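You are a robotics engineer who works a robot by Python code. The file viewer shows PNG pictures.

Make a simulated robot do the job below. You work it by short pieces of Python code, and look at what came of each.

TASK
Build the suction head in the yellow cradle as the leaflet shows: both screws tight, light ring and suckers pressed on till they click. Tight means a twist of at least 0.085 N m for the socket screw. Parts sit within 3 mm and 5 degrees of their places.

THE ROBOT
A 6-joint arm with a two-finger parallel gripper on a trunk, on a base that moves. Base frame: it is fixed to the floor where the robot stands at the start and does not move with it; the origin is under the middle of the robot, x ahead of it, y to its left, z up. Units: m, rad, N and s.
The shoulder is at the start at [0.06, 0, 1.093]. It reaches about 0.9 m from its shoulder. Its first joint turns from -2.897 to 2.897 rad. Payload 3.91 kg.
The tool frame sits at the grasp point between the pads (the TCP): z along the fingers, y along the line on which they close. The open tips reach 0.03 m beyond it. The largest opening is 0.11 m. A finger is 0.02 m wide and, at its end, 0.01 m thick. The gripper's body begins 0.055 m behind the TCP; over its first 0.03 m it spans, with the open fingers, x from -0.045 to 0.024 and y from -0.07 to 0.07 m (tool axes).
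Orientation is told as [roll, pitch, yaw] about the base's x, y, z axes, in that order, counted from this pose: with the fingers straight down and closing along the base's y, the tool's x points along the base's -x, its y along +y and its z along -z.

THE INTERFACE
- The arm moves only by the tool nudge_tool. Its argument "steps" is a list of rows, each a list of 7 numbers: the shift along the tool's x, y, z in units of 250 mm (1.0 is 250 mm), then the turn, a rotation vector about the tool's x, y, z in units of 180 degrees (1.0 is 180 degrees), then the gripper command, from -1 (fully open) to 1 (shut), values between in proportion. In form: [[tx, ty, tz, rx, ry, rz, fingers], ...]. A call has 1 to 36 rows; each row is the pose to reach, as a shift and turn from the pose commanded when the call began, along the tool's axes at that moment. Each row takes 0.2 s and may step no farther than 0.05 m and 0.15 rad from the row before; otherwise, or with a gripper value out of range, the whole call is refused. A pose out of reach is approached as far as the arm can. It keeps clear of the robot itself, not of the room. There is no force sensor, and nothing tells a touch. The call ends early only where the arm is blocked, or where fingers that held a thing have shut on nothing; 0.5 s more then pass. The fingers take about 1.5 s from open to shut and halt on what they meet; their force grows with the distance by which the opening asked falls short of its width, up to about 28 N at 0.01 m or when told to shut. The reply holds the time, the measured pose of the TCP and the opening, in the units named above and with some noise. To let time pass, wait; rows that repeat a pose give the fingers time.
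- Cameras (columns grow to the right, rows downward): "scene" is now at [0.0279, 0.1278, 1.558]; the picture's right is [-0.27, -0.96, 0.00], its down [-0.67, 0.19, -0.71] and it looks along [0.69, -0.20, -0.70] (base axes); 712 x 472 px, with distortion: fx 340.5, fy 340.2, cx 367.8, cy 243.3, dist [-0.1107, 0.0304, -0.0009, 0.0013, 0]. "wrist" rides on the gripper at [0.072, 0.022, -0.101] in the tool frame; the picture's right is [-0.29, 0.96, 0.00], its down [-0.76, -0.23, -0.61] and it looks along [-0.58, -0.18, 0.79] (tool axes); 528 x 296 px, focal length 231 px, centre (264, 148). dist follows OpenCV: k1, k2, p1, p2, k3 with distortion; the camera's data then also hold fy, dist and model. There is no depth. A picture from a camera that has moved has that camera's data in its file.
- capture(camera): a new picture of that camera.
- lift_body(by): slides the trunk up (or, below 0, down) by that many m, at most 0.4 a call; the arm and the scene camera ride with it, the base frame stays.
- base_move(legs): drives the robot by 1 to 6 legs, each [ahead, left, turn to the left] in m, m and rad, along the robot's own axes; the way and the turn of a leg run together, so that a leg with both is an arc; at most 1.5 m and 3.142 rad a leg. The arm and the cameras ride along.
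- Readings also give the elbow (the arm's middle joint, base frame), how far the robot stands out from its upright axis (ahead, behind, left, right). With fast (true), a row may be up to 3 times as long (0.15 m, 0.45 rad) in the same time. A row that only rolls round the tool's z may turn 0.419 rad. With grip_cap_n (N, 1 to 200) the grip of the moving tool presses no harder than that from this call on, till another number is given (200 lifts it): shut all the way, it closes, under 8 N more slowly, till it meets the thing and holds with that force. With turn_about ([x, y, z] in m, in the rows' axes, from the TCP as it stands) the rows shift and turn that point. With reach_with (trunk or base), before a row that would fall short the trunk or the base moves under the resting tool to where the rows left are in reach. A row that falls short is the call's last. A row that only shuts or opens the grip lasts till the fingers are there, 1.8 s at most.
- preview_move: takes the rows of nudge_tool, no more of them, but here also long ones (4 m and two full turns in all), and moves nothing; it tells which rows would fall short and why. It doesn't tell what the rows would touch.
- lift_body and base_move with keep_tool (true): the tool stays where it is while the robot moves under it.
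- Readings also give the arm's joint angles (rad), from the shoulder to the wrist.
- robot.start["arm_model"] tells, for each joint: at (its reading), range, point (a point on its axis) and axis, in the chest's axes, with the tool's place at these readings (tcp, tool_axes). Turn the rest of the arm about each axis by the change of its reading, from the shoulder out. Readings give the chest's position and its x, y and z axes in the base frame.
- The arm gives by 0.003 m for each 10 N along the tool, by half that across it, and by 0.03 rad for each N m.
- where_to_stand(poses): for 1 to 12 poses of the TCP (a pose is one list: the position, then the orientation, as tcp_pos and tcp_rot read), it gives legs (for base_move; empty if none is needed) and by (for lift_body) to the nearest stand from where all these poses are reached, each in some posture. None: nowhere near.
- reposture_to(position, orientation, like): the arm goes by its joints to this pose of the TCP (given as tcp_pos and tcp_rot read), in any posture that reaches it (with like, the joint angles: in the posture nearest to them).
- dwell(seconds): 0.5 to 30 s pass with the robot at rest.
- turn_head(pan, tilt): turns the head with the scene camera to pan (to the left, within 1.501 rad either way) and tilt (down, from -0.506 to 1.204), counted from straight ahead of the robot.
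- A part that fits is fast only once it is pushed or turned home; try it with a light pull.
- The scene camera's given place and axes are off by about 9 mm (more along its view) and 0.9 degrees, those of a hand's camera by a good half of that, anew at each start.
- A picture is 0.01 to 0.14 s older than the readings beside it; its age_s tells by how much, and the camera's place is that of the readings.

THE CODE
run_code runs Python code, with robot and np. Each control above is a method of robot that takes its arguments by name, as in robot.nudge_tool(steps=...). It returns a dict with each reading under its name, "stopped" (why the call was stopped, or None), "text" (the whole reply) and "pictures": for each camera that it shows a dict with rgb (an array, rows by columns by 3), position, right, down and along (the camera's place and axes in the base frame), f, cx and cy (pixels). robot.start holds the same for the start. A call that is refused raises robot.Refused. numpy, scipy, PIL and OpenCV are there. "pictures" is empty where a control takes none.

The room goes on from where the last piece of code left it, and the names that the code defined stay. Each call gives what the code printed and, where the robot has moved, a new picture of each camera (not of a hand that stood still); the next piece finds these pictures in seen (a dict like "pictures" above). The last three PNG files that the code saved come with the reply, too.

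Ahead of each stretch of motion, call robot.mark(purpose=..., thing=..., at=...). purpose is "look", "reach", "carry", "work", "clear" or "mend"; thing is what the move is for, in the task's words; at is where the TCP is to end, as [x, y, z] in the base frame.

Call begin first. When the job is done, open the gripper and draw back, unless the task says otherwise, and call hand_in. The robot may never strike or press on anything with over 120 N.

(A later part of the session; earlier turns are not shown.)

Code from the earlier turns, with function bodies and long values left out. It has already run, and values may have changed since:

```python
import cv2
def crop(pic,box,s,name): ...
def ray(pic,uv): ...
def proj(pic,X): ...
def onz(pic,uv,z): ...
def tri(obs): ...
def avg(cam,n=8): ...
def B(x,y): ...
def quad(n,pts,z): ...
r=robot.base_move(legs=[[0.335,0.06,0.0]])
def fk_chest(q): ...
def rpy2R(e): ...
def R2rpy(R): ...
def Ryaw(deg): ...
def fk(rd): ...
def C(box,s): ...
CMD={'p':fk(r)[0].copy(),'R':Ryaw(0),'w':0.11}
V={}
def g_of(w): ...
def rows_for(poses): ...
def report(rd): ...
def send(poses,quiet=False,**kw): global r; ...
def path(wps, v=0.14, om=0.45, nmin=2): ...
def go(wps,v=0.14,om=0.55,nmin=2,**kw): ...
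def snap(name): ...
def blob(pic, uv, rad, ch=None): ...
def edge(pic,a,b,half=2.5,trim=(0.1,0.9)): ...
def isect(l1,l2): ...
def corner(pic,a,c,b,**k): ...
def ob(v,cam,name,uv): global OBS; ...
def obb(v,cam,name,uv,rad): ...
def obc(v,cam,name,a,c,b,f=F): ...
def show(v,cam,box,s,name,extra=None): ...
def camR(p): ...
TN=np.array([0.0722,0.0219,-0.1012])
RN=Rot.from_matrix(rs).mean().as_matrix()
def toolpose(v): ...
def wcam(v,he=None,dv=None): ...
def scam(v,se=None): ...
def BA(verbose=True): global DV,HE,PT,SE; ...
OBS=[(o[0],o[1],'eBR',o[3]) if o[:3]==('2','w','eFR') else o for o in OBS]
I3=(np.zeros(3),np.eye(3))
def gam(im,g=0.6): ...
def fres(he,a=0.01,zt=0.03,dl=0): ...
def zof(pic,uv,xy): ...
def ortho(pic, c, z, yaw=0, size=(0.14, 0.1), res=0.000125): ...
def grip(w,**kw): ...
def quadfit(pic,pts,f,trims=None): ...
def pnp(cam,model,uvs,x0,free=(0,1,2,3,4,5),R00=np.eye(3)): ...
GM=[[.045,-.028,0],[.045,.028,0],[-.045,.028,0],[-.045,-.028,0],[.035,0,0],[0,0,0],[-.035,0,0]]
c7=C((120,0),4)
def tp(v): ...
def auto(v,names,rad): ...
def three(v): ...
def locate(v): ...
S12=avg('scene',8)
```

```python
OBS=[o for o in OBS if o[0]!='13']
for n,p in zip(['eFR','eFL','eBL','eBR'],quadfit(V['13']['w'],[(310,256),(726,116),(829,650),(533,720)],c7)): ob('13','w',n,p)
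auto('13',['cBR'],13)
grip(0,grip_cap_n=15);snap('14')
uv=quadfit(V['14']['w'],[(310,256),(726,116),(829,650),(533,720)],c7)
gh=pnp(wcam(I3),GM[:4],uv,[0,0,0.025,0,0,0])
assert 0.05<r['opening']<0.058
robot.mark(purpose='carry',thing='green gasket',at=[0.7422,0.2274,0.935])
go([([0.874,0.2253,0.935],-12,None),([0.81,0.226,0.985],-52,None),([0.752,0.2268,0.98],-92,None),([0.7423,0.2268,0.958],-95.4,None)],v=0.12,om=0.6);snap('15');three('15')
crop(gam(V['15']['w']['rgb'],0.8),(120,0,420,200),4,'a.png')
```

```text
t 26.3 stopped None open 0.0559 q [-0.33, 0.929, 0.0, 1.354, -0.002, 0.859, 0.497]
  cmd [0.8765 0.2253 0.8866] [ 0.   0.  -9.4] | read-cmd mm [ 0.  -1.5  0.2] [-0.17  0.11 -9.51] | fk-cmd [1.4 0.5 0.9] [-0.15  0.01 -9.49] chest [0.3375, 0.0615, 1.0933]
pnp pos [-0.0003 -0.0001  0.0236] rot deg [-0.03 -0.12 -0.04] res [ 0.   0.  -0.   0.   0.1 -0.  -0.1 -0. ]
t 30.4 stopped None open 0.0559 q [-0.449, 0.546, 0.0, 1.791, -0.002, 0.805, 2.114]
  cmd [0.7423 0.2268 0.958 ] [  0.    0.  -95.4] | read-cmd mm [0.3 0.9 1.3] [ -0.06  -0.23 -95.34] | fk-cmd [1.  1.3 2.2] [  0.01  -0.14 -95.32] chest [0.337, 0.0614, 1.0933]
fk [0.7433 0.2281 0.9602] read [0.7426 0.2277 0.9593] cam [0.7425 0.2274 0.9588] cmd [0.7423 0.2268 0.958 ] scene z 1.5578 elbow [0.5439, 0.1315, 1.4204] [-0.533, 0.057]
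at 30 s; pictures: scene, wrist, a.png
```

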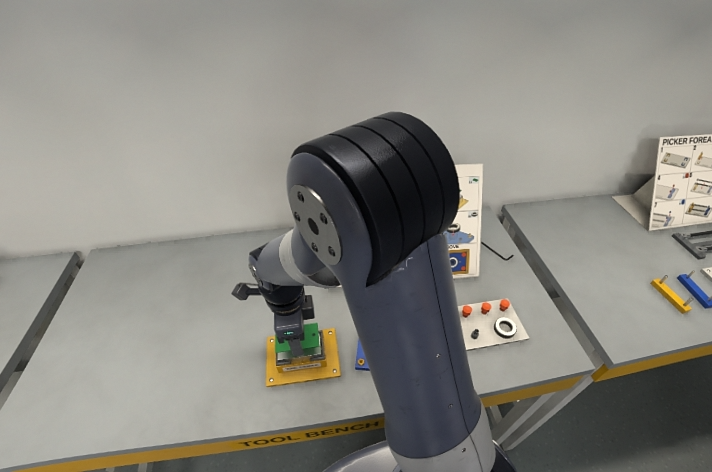

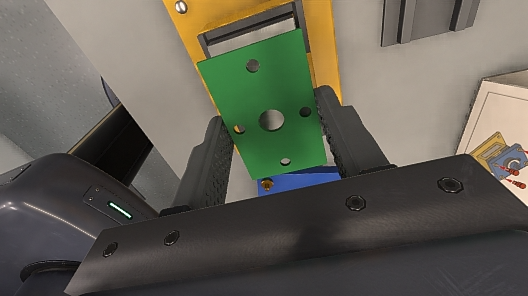

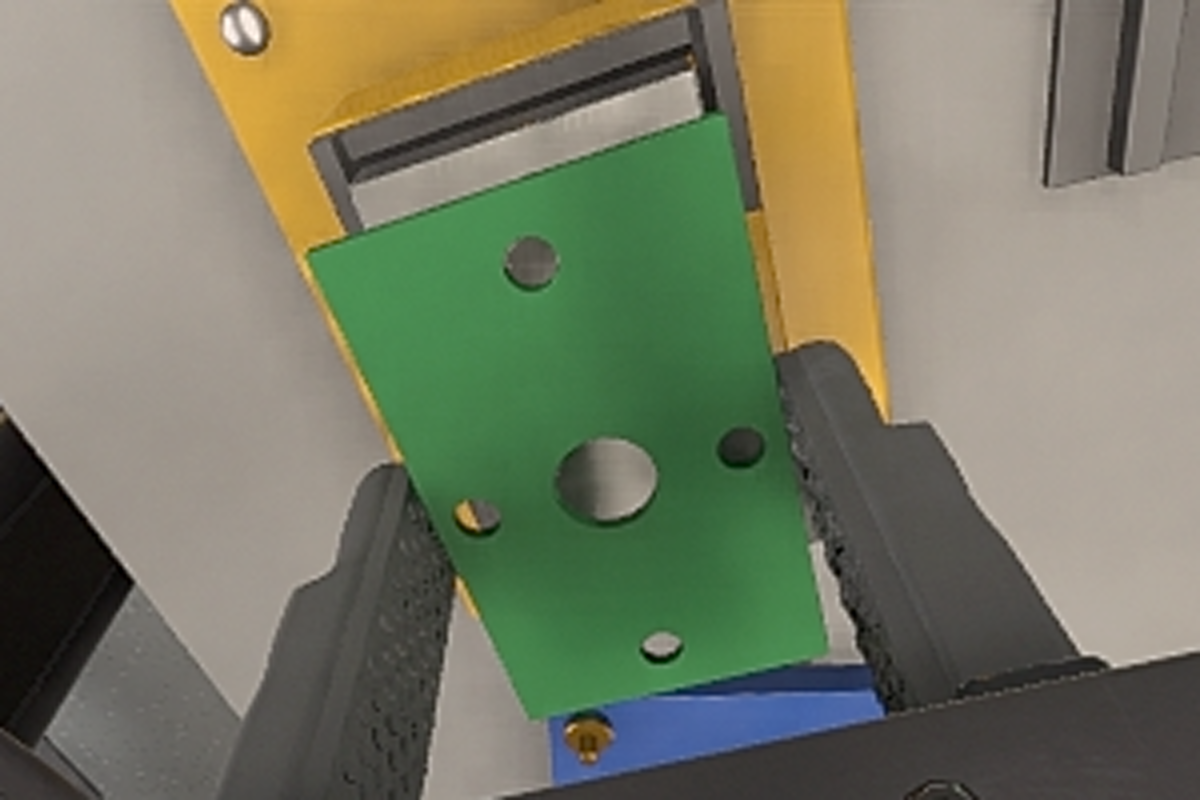

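```python
obc('15','w','hFL',(694,70),(349,185),(366,228),f=c7);obc('15','w','hBL',(349,185),(694,70),(703,115),f=c7);auto('15',['cFL'],9)
BA(False)
def rel(v,gh,names=('hFL','hBL','hBR','hFR')):
    p=locate(v);R=tp(v)[1];pc=p+R@gh[:3];t=np.mean([PT[n] for n in names],0)
    d=PT[names[0]]+PT[names[1]]-PT[names[2]]-PT[names[3]]
    print('part',pc,'target',t,'diff mm',(t-pc)*1e3,'yaw tool',np.degrees(R2rpy(R)[2]),'target yaw',np.degrees(np.arctan2(d[1],d[0]))-180,'tool-cmd',(p-CMD['p'])*1e3)
rel('15',gh)
hc=np.mean([PT[n] for n in('hFL','hBL','hBR','hFR')],0);a=np.radians(-5.35);ef=np.array([np.cos(a),np.sin(a),0]);el=np.array([-np.sin(a),np.cos(a),0])
for v,b,f in(('10',(762,503),(468,575)),('11',(707,350),(488,410))):
    print(zof(wcam(v),c7(*b),hc+0.021*ef),hc+0.021*ef,zof(wcam(v),c7(*f),hc-0.021*ef),hc-0.021*ef)
for p in [(740,447),(478,517),(531,264),(607,481),(661,647)]: print(onz(wcam(I3),c7(*p),gh[2]))
```

```text
HE mm/mrad [-0.263  -4.8996  3.0173 -8.3413 -1.7458  8.3761] sd [0.2885 0.2173 0.3077 1.586  1.1852 0.9393]
SE [ 4.9985  0.0243 -2.0774 -4.1325 -0.2086 -8.5492]
rms 0.19327024848997026 [(('0', 's', 'cBR'), array([0.9, 1.1])), (('3', 'w', 'eFL'), array([ 0.9, -0.2])), (('12', 'w', 'eFR'), array([0.4, 0.7]))]
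[0.7425 0.2273 0.9587] [-0.3  0.3 -0.1  0.2  0.4 -0.6  0.  -0.1 -0.1]
part [0.7423 0.227  0.9351] target [0.7422 0.2275 0.9041] diff mm [ -0.0969   0.577  -30.986 ] yaw tool -95.31706536776423 target yaw -95.27335734885297 tool-cmd [0.2306 0.4837 0.7262]
[0.7631 0.2256 0.9183] [0.7631 0.2256 0.9041] [0.7212 0.2295 0.9175] [0.7213 0.2295 0.9041]
[0.7629 0.2256 0.9184] [0.7631 0.2256 0.9041] [0.7213 0.2295 0.9168] [0.7213 0.2295 0.9041]
[-0.      0.0207  0.0236]
[ 0.0001 -0.021   0.0236]
[ 0.0349 -0.0002  0.0236]
[0.0003 0.0002 0.0236]
[-0.0349 -0.0002  0.0236]
at 30 s; pictures: none, as the robot has not moved
```

```python
go([([0.7422,0.2272,0.949],-95.35,None),([0.7422,0.2272,0.9395],-95.35,None)],v=0.025);snap('16');three('16')
crop(gam(V['16']['w']['rgb'],0.8),(170,0,370,200),5,'a.png')
```

```text
t 31.4 stopped None open 0.0559 q [-0.449, 0.59, 0.0, 1.799, -0.002, 0.754, 2.112]
  cmd [0.7422 0.2272 0.9395] [  0.     0.   -95.35] | read-cmd mm [1.5 0.6 1.3] [ -0.06  -0.23 -95.34] | fk-cmd [1.5 1.1 2. ] [ -0.04  -0.17 -95.2 ] chest [0.337, 0.0615, 1.0933]
fk [0.7437 0.2283 0.9415] read [0.7437 0.2278 0.9408] cam [0.7422 0.2276 0.9399] cmd [0.7422 0.2272 0.9395] scene z 1.5578 elbow [0.5568, 0.1392, 1.4101] [-0.533, 0.057]
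at 31 s; pictures: scene, wrist, a.png
```

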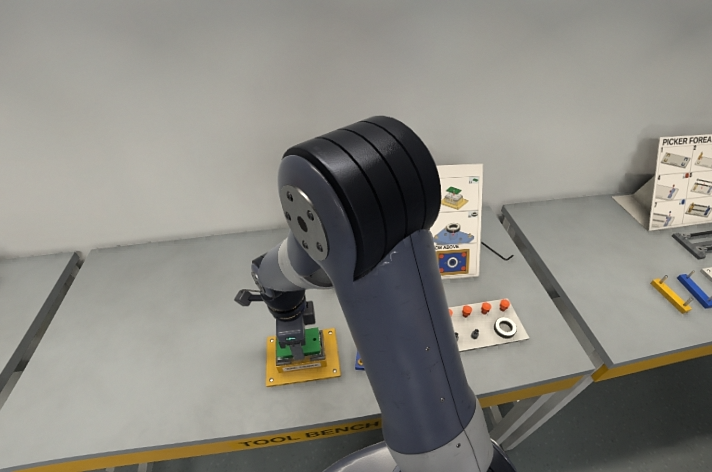

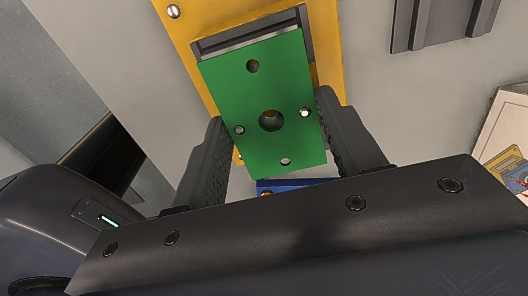

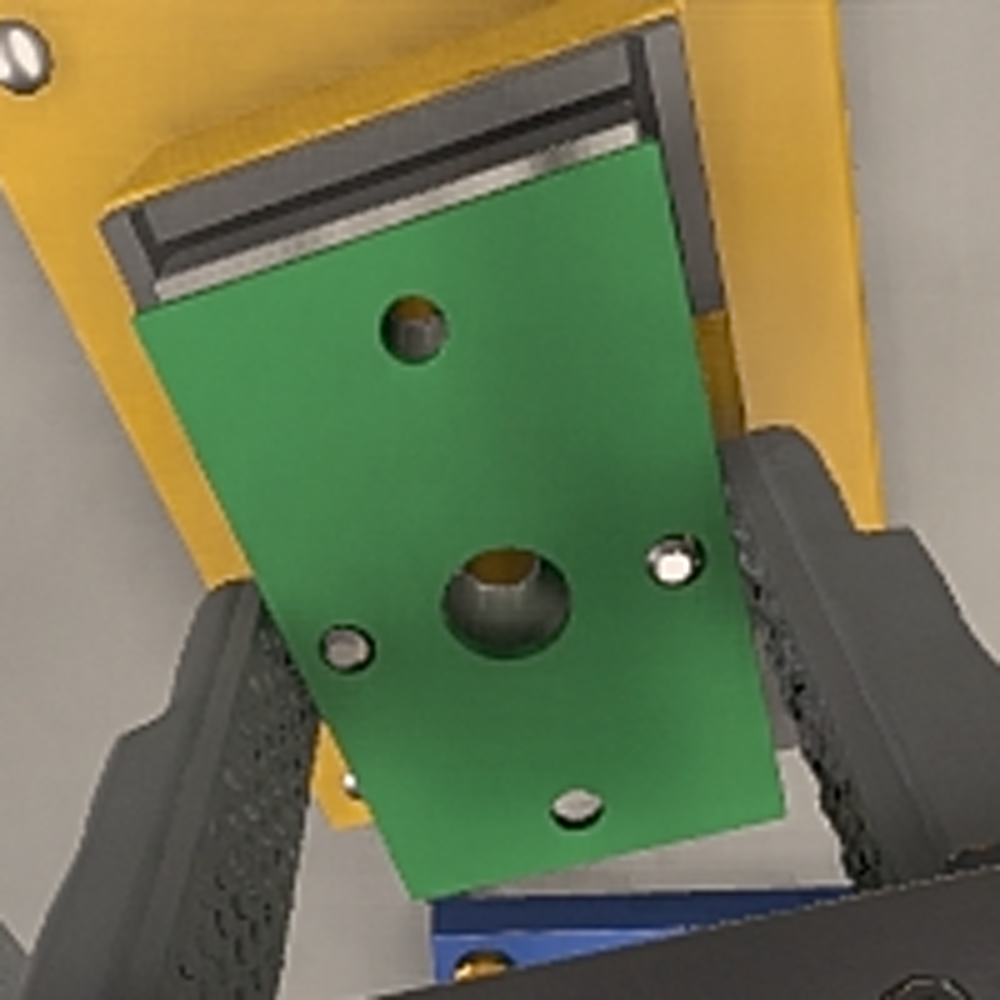

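```python
go([([0.7421,0.2272,0.9333],None,None)],v=0.02)
robot.mark(purpose='clear',thing='green gasket',at=[0.742,0.225,0.975])
grip(0.07)
go([([0.742,0.225,0.975],-94,0.09)],v=0.08);snap('17')
robot.mark(purpose='reach',thing='blue plate',at=[0.7297,0.054,0.882])
go([([0.736,0.13,0.98],-50,0.11),([0.7297,0.0537,0.935],-20.4,0.11)],om=0.6);snap('18')
crop(gam(V['17']['w']['rgb'],0.8),(120,0,420,200),4,'a.png');crop(gam(V['18']['w']['rgb'],0.8),(120,0,420,200),4,'b.png')
```

```text
t 32.0 stopped None open 0.0559 q [-0.449, 0.6, 0.0, 1.805, -0.002, 0.738, 2.114]
  cmd [0.7421 0.2272 0.9333] [  0.     0.   -95.35] | read-cmd mm [1.2 0.5 1.7] [  0.06  -0.11 -95.34] | fk-cmd [0.4 0.5 3.3] [ -0.03  -0.15 -95.31] chest [0.3368, 0.0613, 1.0934]
t 32.6 stopped None open 0.0699 q [-0.449, 0.606, 0.0, 1.805, -0.002, 0.733, 2.112]
  cmd [0.7421 0.2272 0.9333] [  0.     0.   -95.35] | read-cmd mm [ 0.2 -0.1 -0.1] [ -0.06  -0.23 -95.34] | fk-cmd [0.8 0.7 0.7] [ -0.09  -0.2  -95.2 ] chest [0.3371, 0.0615, 1.0932]
t 33.7 stopped None open 0.0903 q [-0.443, 0.508, 0.0, 1.784, -0.003, 0.853, 2.091]
  cmd [0.742 0.225 0.975] [  0.   0. -94.] | read-cmd mm [-0.2  0.   1.1] [ -0.11  -0.29 -94.19] | fk-cmd [0.5 0.  1.4] [ -0.11  -0.26 -94.31] chest [0.3369, 0.0614, 1.0933]
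t 36.4 stopped None open 0.1101 q [0.023, 0.511, 0.0, 1.97, 0.0, 0.665, 0.332]
  cmd [0.7297 0.0537 0.935 ] [  0.    0.  -20.4] | read-cmd mm [-0.6 -0.2 -0.5] [ -0.11   0.34 -20.45] | fk-cmd [ 0.2 -0.3  1.7] [ -0.12   0.24 -20.34] chest [0.337, 0.061, 1.0933]
at 36 s; pictures: scene, wrist, a.png, b.png
```

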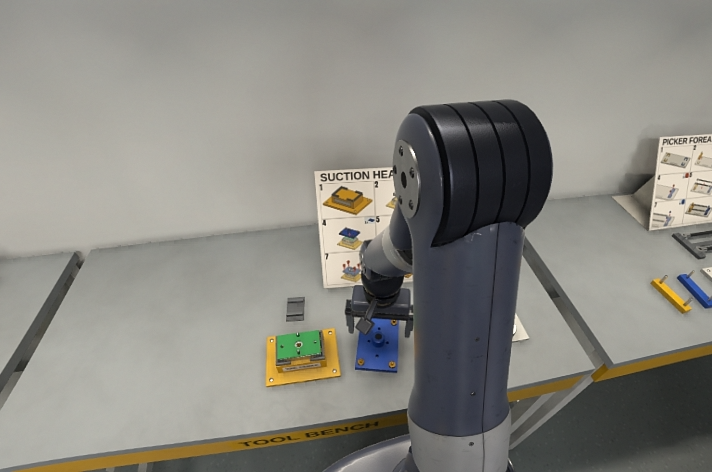

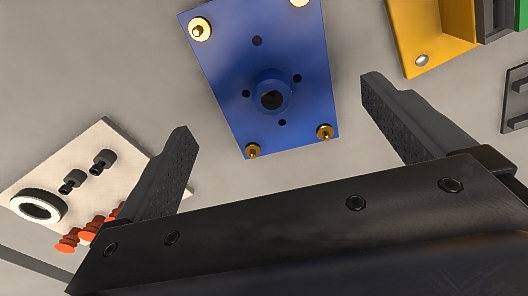

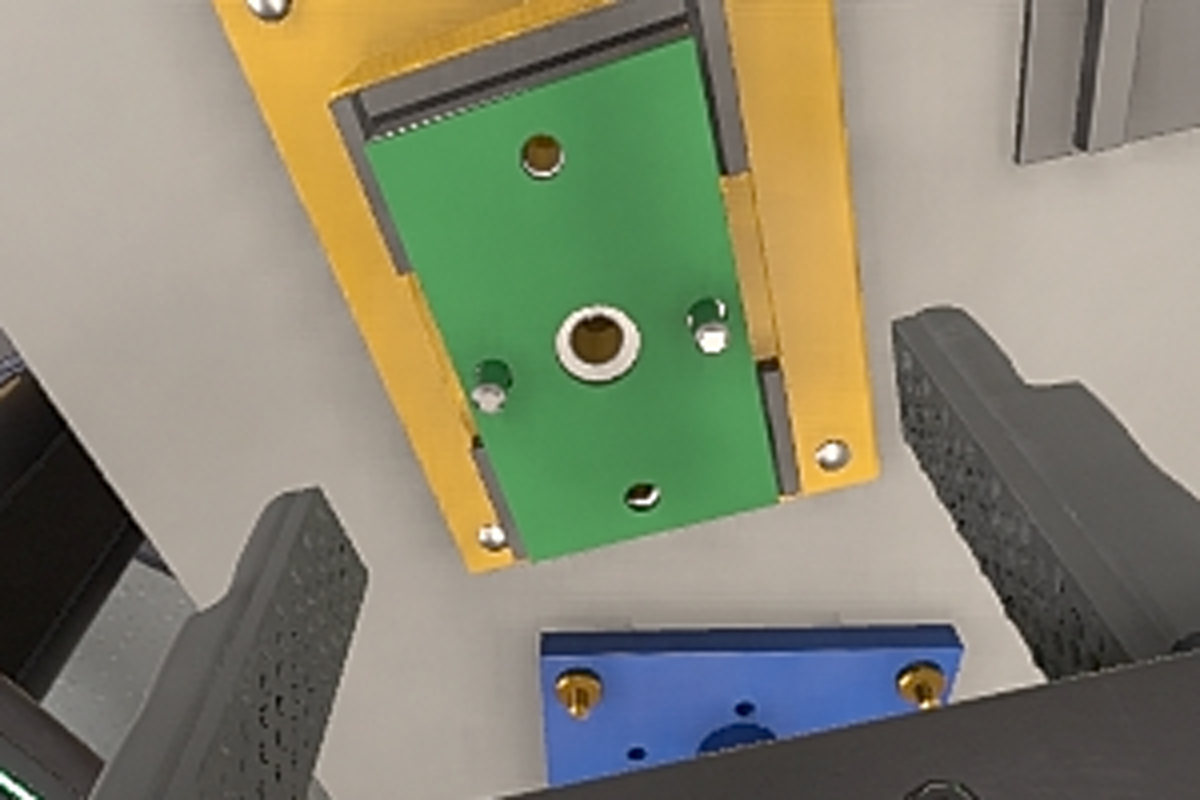

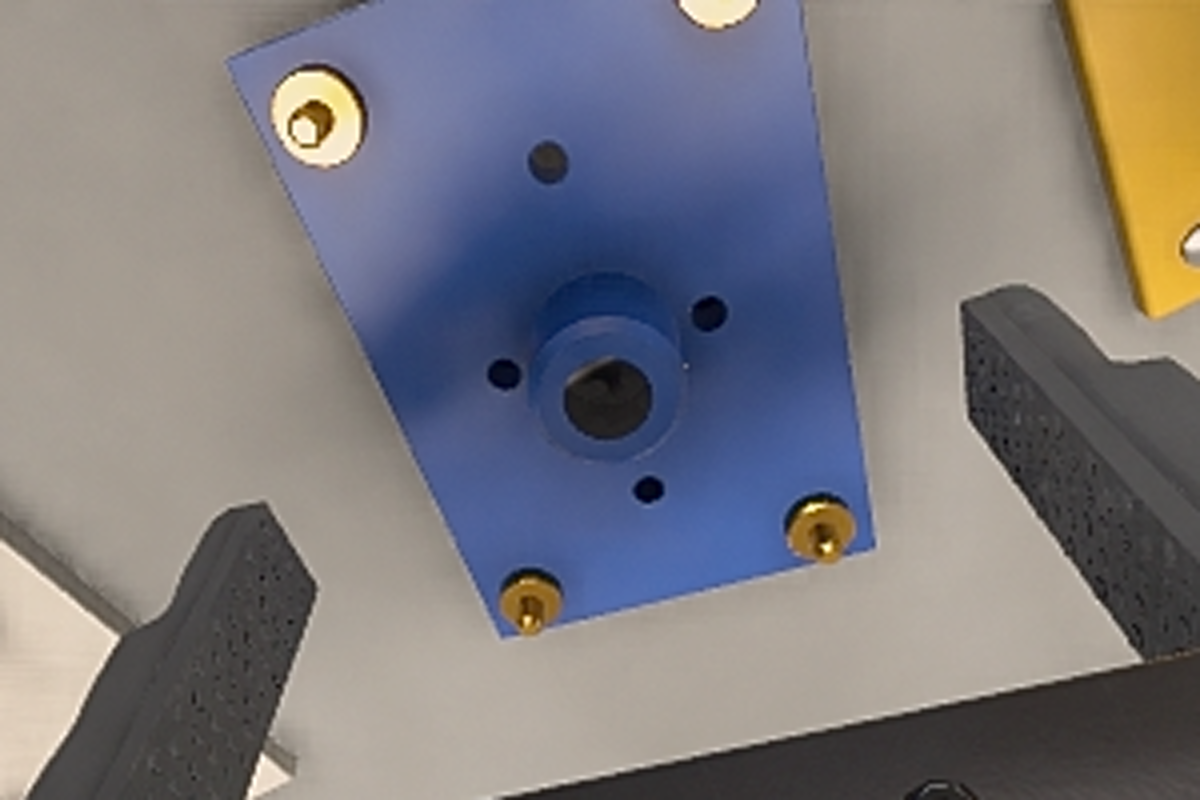

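```python
auto('18',['bF','bB','bL','bR','cBR'],dict(bF=8,bB=6,bL=7,bR=6.5,cBR=10))
obc('18','w','bFR',(380,2),(228,65),(501,638),f=c7);obc('18','w','bBR',(228,65),(501,638),(875,547),f=c7);obc('18','w','bBL',(501,638),(875,547),(802,4),f=c7)
auto('17',['cBR','cFR','bL','bF'],dict(cBR=6.5,cFR=5,bL=4,bF=4))
for n,p in zip(['kFL','kBL','kBR','kFR'],quadfit(V['17']['w'],[(365,146),(692,38),(779,502),(529,562)],c7)): ob('17','w',n,p)
BA(False);print(tp('18')[0]-CMD['p'],np.mean([PT[n] for n in('bF','bB','bL','bR')],0),PT['bBR']-PT['bFR'])
go([([0.7299,0.0540,0.8812],-20.4,None)],v=0.06);snap('19');three('19')
grip(0,grip_cap_n=200);snap('20')
crop(gam(V['20']['w']['rgb'],0.8),(120,0,420,200),4,'a.png');crop(gam(V['18']['w']['rgb'],0.8),(0,110,160,260),7,'b.png');crop(gam(V['20']['w']['rgb'],0.8),(0,146,160,296),7,'c.png')
```

```text
HE mm/mrad [-0.3522 -4.9241  2.9666 -7.6185 -1.8994  8.6429] sd [0.2698 0.2092 0.3035 1.4473 1.0972 0.8996]
SE [ 4.6099 -0.0456 -2.4041 -4.1556  0.2694 -8.8368]
rms 0.1919697450326151 [(('0', 's', 'cBR'), array([1. , 1.2])), (('3', 'w', 'eFL'), array([ 0.9, -0.2])), (('12', 'w', 'eFR'), array([0.4, 0.7]))]
[-0.0002 -0.0004  0.0008] [0.7297 0.0542 0.8598] [ 0.123  -0.0463  0.    ]
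t 37.7 stopped None open 0.1101 q [0.021, 0.668, 0.0, 1.979, 0.0, 0.499, 0.337]
  cmd [0.7299 0.054  0.8812] [  0.    0.  -20.4] | read-cmd mm [ 0.9 -0.9  0.4] [ -0.11   0.29 -20.51] | fk-cmd [0.9 0.  1.4] [ -0.12   0.25 -20.51] chest [0.3372, 0.061, 1.0933]
fk [0.7308 0.054  0.8826] read [0.7308 0.0531 0.8816] cam [0.7307 0.0537 0.882 ] cmd [0.7299 0.054  0.8812] scene z 1.5579 elbow [0.5967, 0.0564, 1.3983] [-0.533, 0.057]
t 39.0 stopped None open 0.0919 q [0.021, 0.668, 0.0, 1.979, -0.002, 0.497, 0.337]
  cmd [0.7299 0.054  0.8812] [  0.    0.  -20.4] | read-cmd mm [ 0.9 -0.7  0.1] [ -0.17   0.29 -20.45] | fk-cmd [ 1.2 -0.2  1.4] [ -0.13   0.12 -20.41] chest [0.3371, 0.061, 1.0933]
at 39 s; pictures: scene, wrist, a.png, b.png, c.png
```

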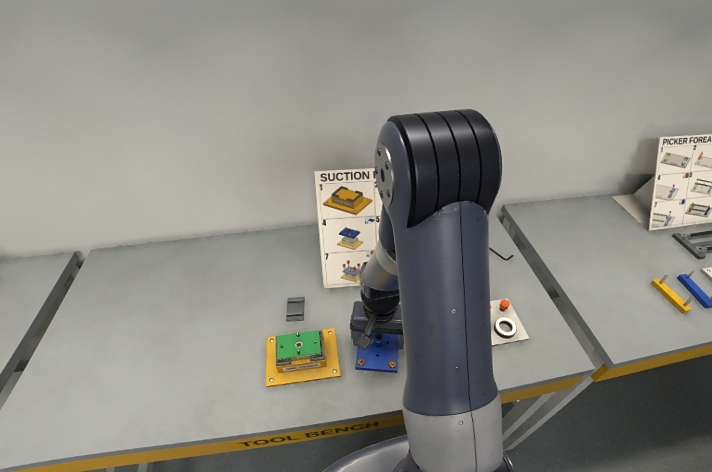

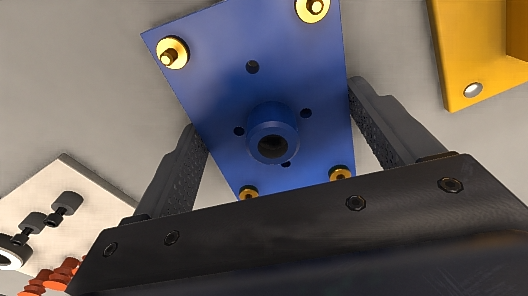

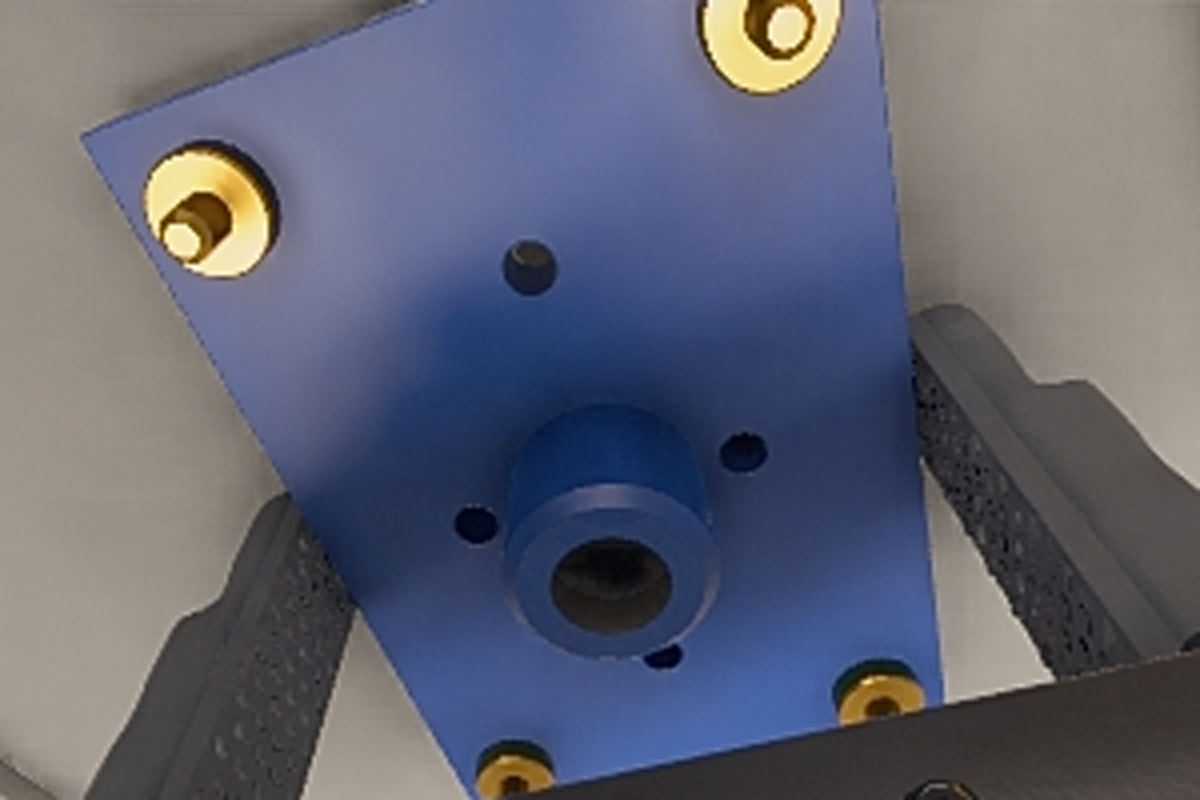

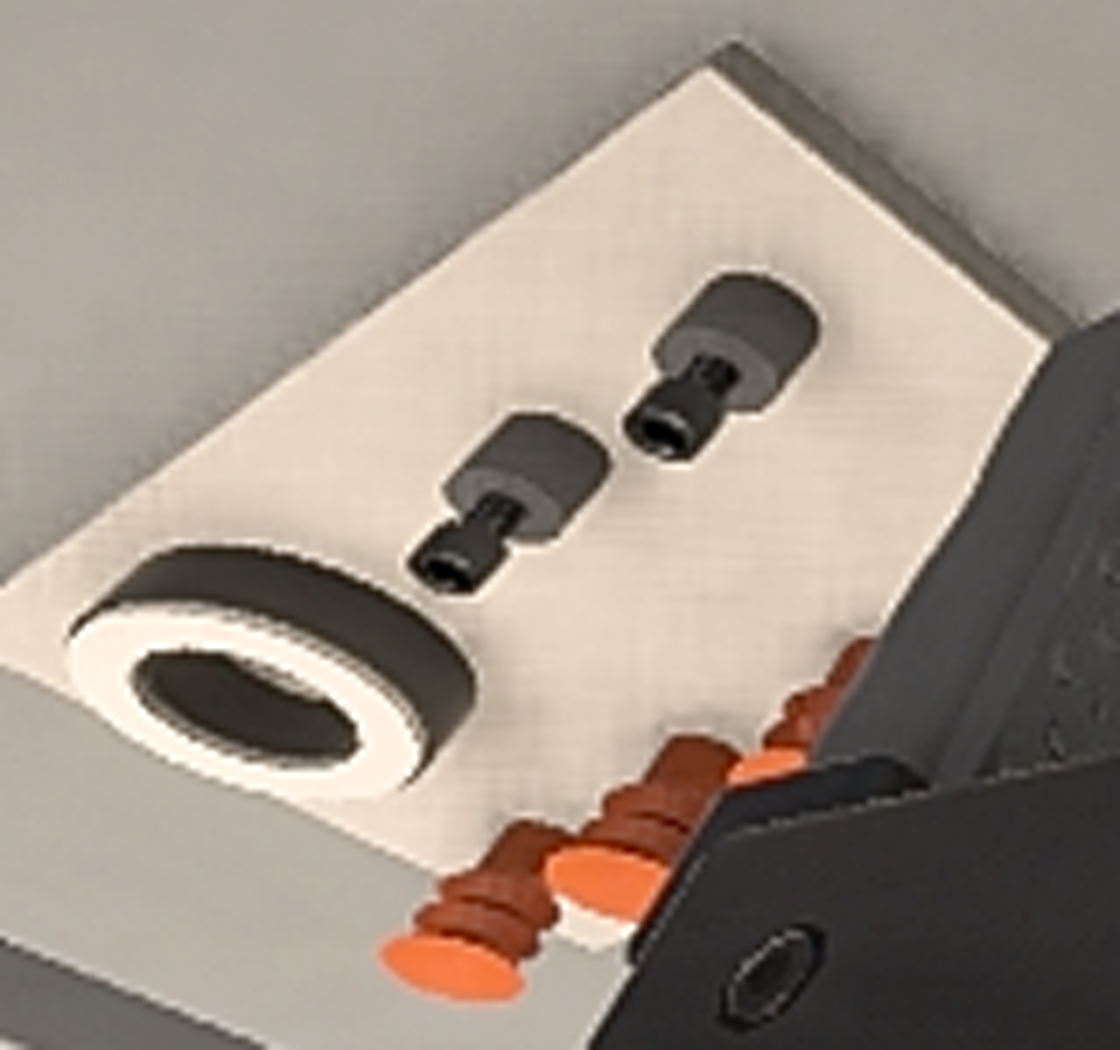

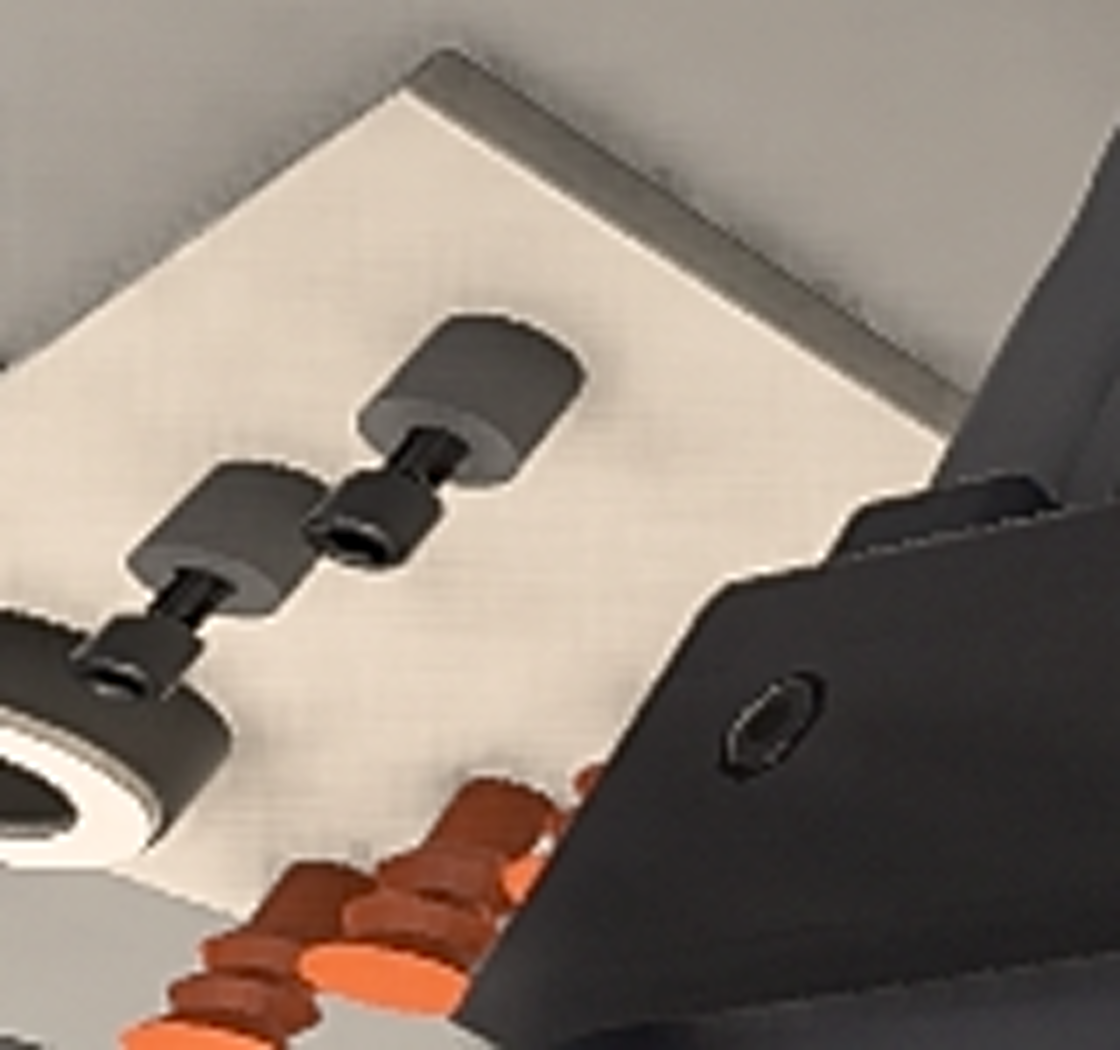

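```python
def bluehand(v):
    p=V[v]['w'];uv=[blob(p,c7(530,267),10),blob(p,c7(744,452),8),blob(p,c7(476,524),7),corner(p,c7(410,5),c7(80,137),c7(285,490))]
    return pnp(wcam(I3),[[.035,0,0],[0,.021,0],[0,-.021,0],[.066,-.046,0]],uv,[0,0,0.022,0,0,0],free=(0,1,2,5))
bh=bluehand('20')
robot.mark(purpose='carry',thing='blue plate',at=[0.7422,0.2274,0.9385])
go([([0.730,0.056,0.94],-22,None),([0.736,0.13,0.99],-56,None),([0.742,0.217,0.985],-92,None),([0.7422,0.2270,0.957],-95.35,None)],v=0.12,om=0.55);snap('21');three('21')
bh=bluehand('21')
crop(gam(V['21']['w']['rgb'],0.8),(0,0,528,296),2.5,'a.png')
```

```text
pnp pos [-0.0002 -0.0002  0.022 ] rot deg [ 0.    0.   -0.21] res [-0.1  0.  -0.1 -0.   0.2  0.1 -0.  -0.1]
t 42.9 stopped None open 0.0919 q [-0.447, 0.55, 0.0, 1.791, 0.003, 0.803, 2.108]
  cmd [0.7422 0.227  0.957 ] [  0.     0.   -95.35] | read-cmd mm [1.1 1.4 1.8] [ -0.17   0.06 -95.4 ] | fk-cmd [1.2 1.1 1.6] [ -0.2   -0.02 -95.29] chest [0.3372, 0.0615, 1.0933]
fk [0.7434 0.2281 0.9586] read [0.7433 0.2284 0.9588] cam [0.7436 0.2276 0.9584] cmd [0.7422 0.227  0.957 ] scene z 1.5578 elbow [0.5462, 0.1298, 1.4189] [-0.533, 0.057]
pnp pos [-0.     -0.0003  0.0219] rot deg [0.   0.   0.06] res [ 0.2  0.  -0.1  0.   0.  -0.1 -0.1  0.1]
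at 43 s; pictures: scene, wrist, a.png
```

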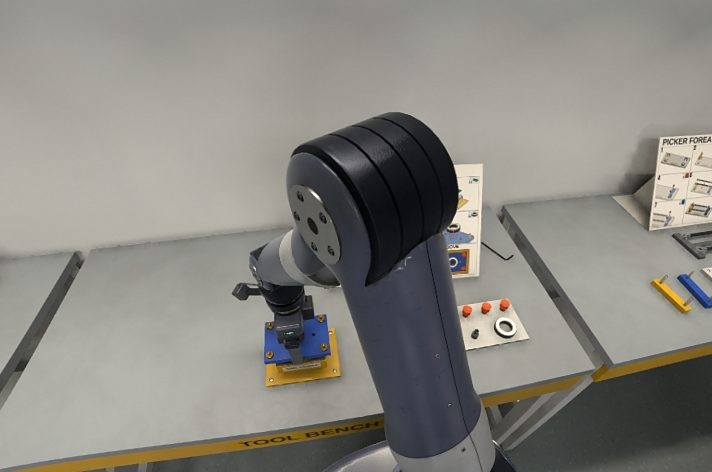

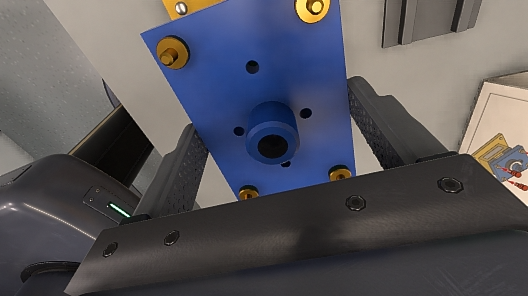

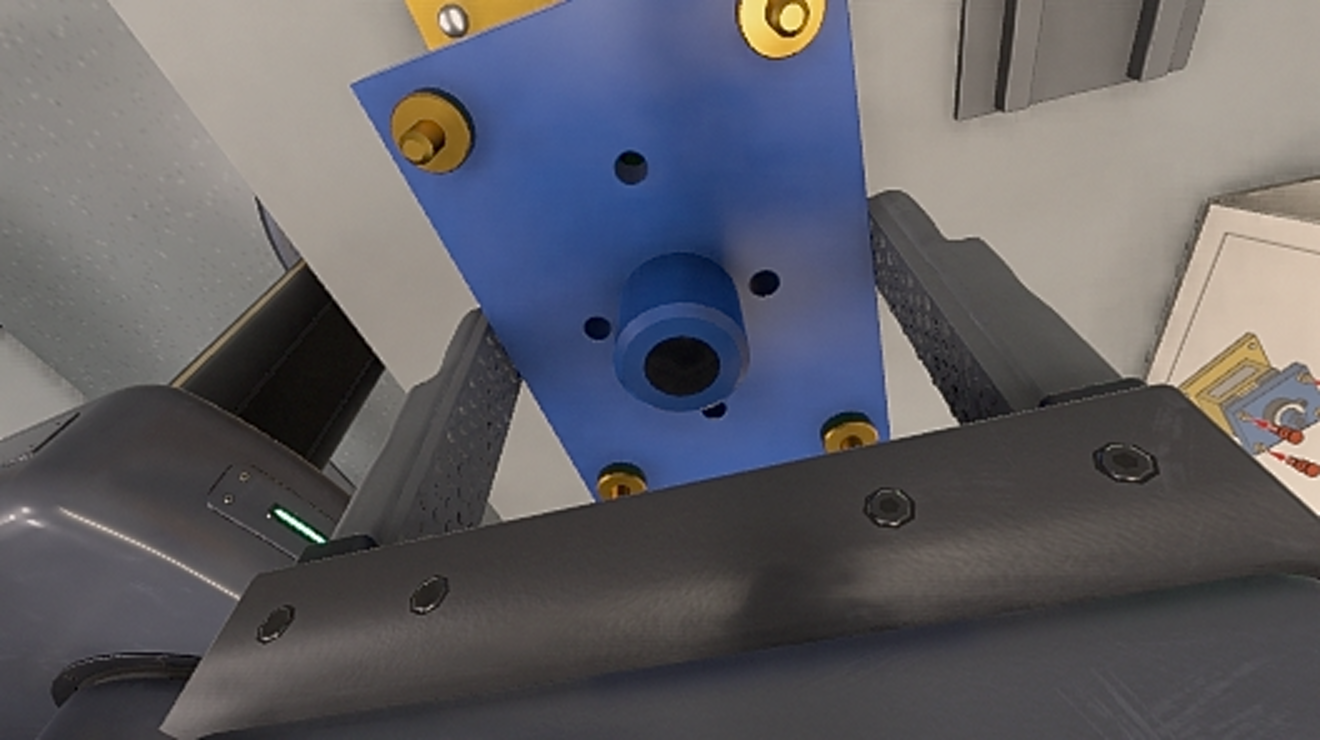

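```python
def track(va,vb,uv,z,half=9,search=6):
    # find the level patch round uv (view va, height z) in view vb
    ca,cb=wcam(va),wcam(vb);X=onz(ca,uv,z);res=np.linalg.norm(X-ca['position'])/231/4
    n=half*8;m=(half+search)*8
    A=cv2.cvtColor(ortho(ca,X,z,0,((n+.5)*res,)*2,res),cv2.COLOR_RGB2GRAY);Bm=cv2.cvtColor(ortho(cb,X,z,0,((m+.5)*res,)*2,res),cv2.COLOR_RGB2GRAY)
    M=cv2.matchTemplate(Bm,A,cv2.TM_CCOEFF_NORMED);_,sc,_,(x,y)=cv2.minMaxLoc(M)
    x=min(max(x,1),M.shape[1]-2);y=min(max(y,1),M.shape[0]-2)
    sub=lambda a,b,c:0.5*(a-c)/(a-2*b+c)
    dx=x+sub(*M[y,x-1:x+2])-(m-n)/2;dy=y+sub(*M[y-1:y+2,x])-(m-n)/2
    return proj(cb,X+np.array([-dy,-dx,0])*res)[0],sc
def getob(v,n,c='w'): return [o for o in OBS if o[:3]==(v,c,n)][0][3]
def link(va,vb,n,z=None,**k):
    uv,sc=track(va,vb,getob(va,n),PT[n][2] if z is None else z,**k)
    if sc>0.8: ob(vb,'w',n,uv)
    else: print('weak',va,vb,n,sc)
ob('15','w','rA',c7(1045,186));ob('15','w','rB',(455,31));ob('15','w','lA',(485,80))
auto('16',['cFL'],10);auto('21',['cFL'],9)
for v in('16','17','21'):
    for n,z in(('rA',0.852),('rB',0.855),('lA',0.851)): link('15',v,n,z)
OBS=[(o[0],o[1],'qB',o[3]) if o[2]=='rB' else o for o in OBS]
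BA(False);locate('15');locate('16');rel('21',bh)
```

```text
HE mm/mrad [-0.3642 -4.924   2.9846 -7.6231 -1.9033  8.7122] sd [0.2691 0.2088 0.3022 1.4455 1.0957 0.8961]
SE [ 4.6231 -0.1029 -2.381  -4.2221  0.244  -8.7758]
rms 0.185778888182203 [(('0', 's', 'cBR'), array([0.9, 1.2])), (('3', 'w', 'eFL'), array([ 0.9, -0.2])), (('12', 'w', 'eFR'), array([0.4, 0.7]))]
[0.7427 0.2274 0.9594] [-0.   0.1 -1.   0.4  0.7 -0.1  0.4 -0.2  0.1 -0.1  0.2 -0.2 -0.  -0.4  0.4]
[0.7432 0.2277 0.9407] [ 0.1 -0.2 -0.1 -0.1 -0.2  0.3  0.2 -0.  -0.  -0.1 -0.1]
[0.7431 0.2277 0.9581] [ 0.1 -0.6 -0.1  0.3  0.2  0.2 -0.2  0.2 -0.  -0.  -0.5]
part [0.7427 0.2277 0.9362] target [0.7423 0.2276 0.9041] diff mm [ -0.4491  -0.0937 -32.1407] yaw tool -95.3465907116095 target yaw -95.30276281662128 tool-cmd [0.8559 0.6766 1.0686]
at 43 s; pictures: none, as the robot has not moved
```

```python
def truez(v):
    v=V[v];Rc=camR(v['w'])@RN.T
    return (fk(v['rd'])[0][2]-0.0005+(v['w']['position']-Rc@TN)[2])/2
go([([0.7416,0.2268,0.951],-95.3,None),([0.7416,0.2268,0.9435],-95.3,None)],v=0.02);snap('22');three('22')
if truez('22')-CMD['p'][2]<0.0022:
    go([([0.7416,0.2268,0.9355],-95.3,None)],v=0.02);snap('23');three('23');bluehand('23')
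    crop(gam(V['23']['w']['rgb'],0.7),(120,0,420,200),4,'a.png')
```

```text
t 44.2 stopped None open 0.0919 q [-0.447, 0.579, 0.0, 1.803, 0.003, 0.761, 2.108]
  cmd [0.7416 0.2268 0.9435] [  0.    0.  -95.3] | read-cmd mm [0.5 0.3 0.7] [ -0.23   0.06 -95.34] | fk-cmd [0.8 0.8 1.3] [ -0.15   0.   -95.29] chest [0.3372, 0.0615, 1.0933]
fk [0.7424 0.2276 0.9448] read [0.7421 0.2271 0.9442] cam [0.741  0.2278 0.9428] cmd [0.7416 0.2268 0.9435] scene z 1.5578 elbow [0.5529, 0.1371, 1.416] [-0.533, 0.057]
t 44.8 stopped None open 0.0919 q [-0.445, 0.59, 0.0, 1.803, 0.005, 0.749, 2.105]
  cmd [0.7416 0.2268 0.9355] [  0.    0.  -95.3] | read-cmd mm [0.9 0.  3.9] [ -0.23   0.11 -95.34] | fk-cmd [1.4 0.5 5.6] [ -0.12   0.11 -95.33] chest [0.3368, 0.0613, 1.0936]
fk [0.743  0.2273 0.9411] read [0.7425 0.2268 0.9394] cam [0.7423 0.2263 0.9398] cmd [0.7416 0.2268 0.9355] scene z 1.5581 elbow [0.5565, 0.1384, 1.4116] [-0.533, 0.057]
pnp pos [ 0.     -0.0003  0.0224] rot deg [ 0.    0.   -0.09] res [-0.1 -0.5 -0.1  0.1  0.   0.3  0.1  0. ]
at 45 s; pictures: scene, wrist, a.png
```

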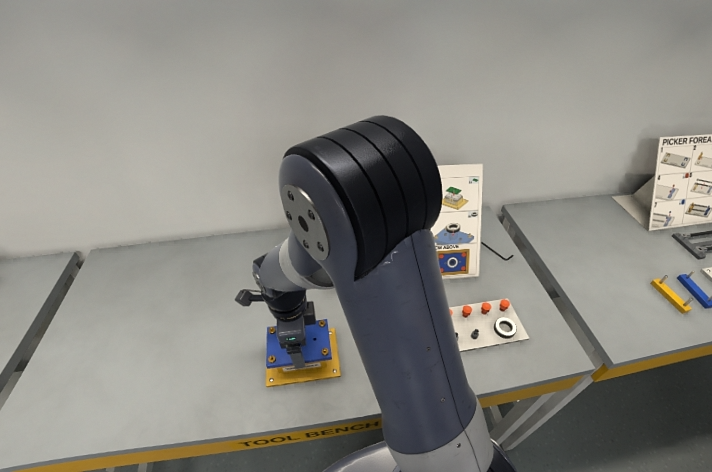

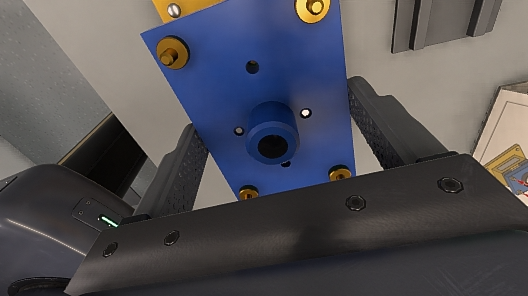

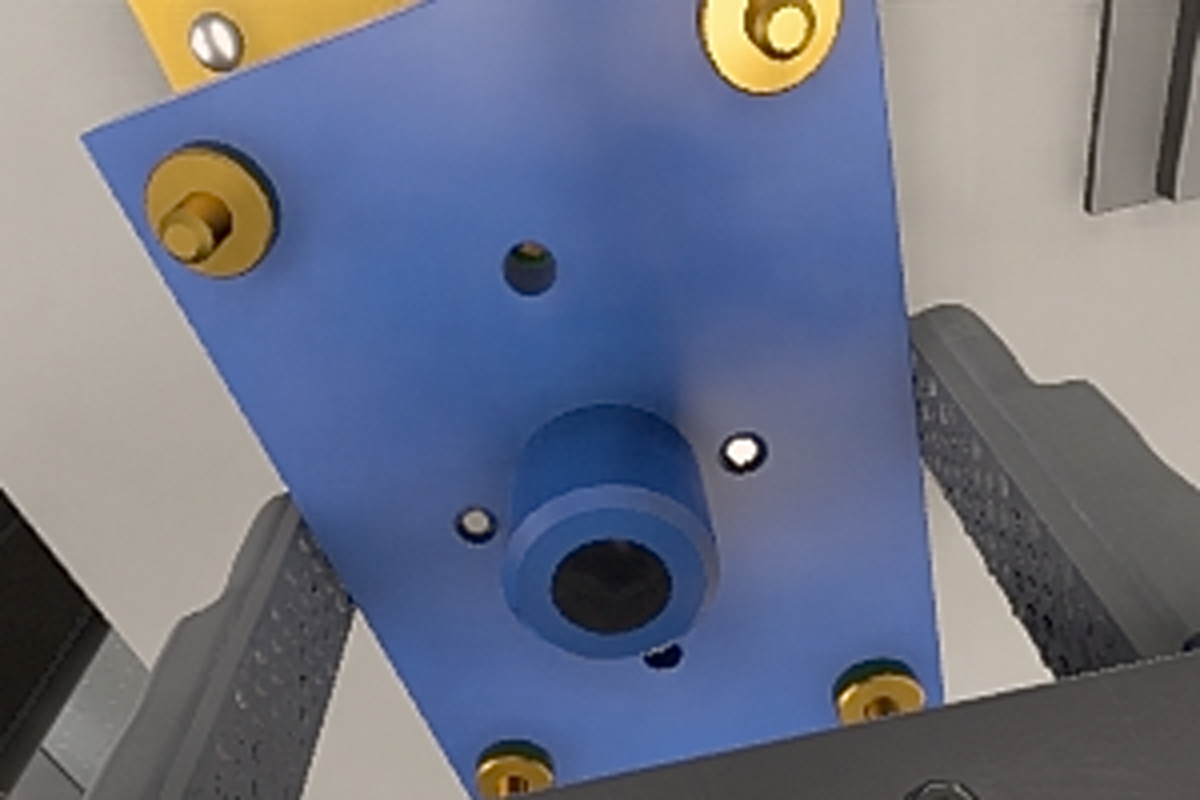

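```python
robot.mark(purpose='clear',thing='blue plate',at=[0.741,0.222,0.995])
p=np.array([0.7416,0.2268,0.9388])
send([(p,CMD['R'],0),(p,CMD['R'],0.108)]);snap('24')
go([([0.7416,0.2262,0.965],None,None),([0.741,0.222,0.995],-93,0.1)],v=0.09);snap('25')
crop(gam(V['25']['w']['rgb'],0.7),(120,0,420,200),4,'a.png')
c18=C((0,110),7);c20=C((0,146),7);c1=C((215,0),8)
obc('18','w','tFL',(20,570),(707,66),(1040,340),f=c18);obc('20','w','tFL',(20,360),(404,88),(940,440),f=c20);auto('20',['cBR'],13)
ob('18','w','s1',c18(660,434));ob('18','w','s2',c18(443,572));ob('20','w','s1',c20(352,541));ob('20','w','s2',c20(115,679));ob('1','w','s1',c1(1010,82));ob('1','w','s2',c1(740,144))
BA(False);print(PT['s1'],PT['s2'],PT['tFL'])
w20=wcam('20')
for n,uvv in [('head bottom',(390,493)),('holder top',(437,442)),('holder bottom',(512,358))]: print(n,zof(w20,c20(*uvv),PT['s1']))
```

```text
t 45.5 stopped None open 0.1078 q [-0.445, 0.592, 0.0, 1.805, 0.005, 0.747, 2.105]
  cmd [0.7416 0.2268 0.9388] [  0.    0.  -95.3] | read-cmd mm [-0.1  0.9  0.1] [ -0.23   0.11 -95.34] | fk-cmd [0.8 0.3 0.6] [ -0.23   0.04 -95.32] chest [0.337, 0.0615, 1.0932]
t 46.7 stopped None open 0.0995 q [-0.435, 0.459, 0.0, 1.777, 0.003, 0.906, 2.056]
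  cmd [0.741 0.222 0.995] [  0.   0. -93.] | read-cmd mm [1.6 0.3 1.1] [ -0.11   0.11 -92.99] | fk-cmd [0.1 0.1 1.8] [ -0.09   0.06 -92.98] chest [0.3369, 0.0614, 1.0933]
HE mm/mrad [-0.1975 -4.9435  2.9915 -8.4846 -1.5075  8.8652] sd [0.2578 0.2049 0.301  1.3549 1.0633 0.8658]
SE [ 4.3221 -0.185  -2.5112 -4.1115  0.5199 -9.0611]
rms 0.18264160117734587 [(('0', 's', 'cBR'), array([0.9, 1.2])), (('3', 'w', 'eFL'), array([ 0.9, -0.2])), (('12', 'w', 'eFR'), array([0.4, 0.7]))]
[ 0.6895 -0.1184  0.8801] [ 0.6846 -0.1681  0.8801] [ 0.6632 -0.0859  0.855 ]
head bottom [ 0.6893 -0.1184  0.8743]
holder top [ 0.6896 -0.1184  0.8675]
holder bottom [ 0.69   -0.1184  0.8554]
at 47 s; pictures: scene, wrist, a.png
```

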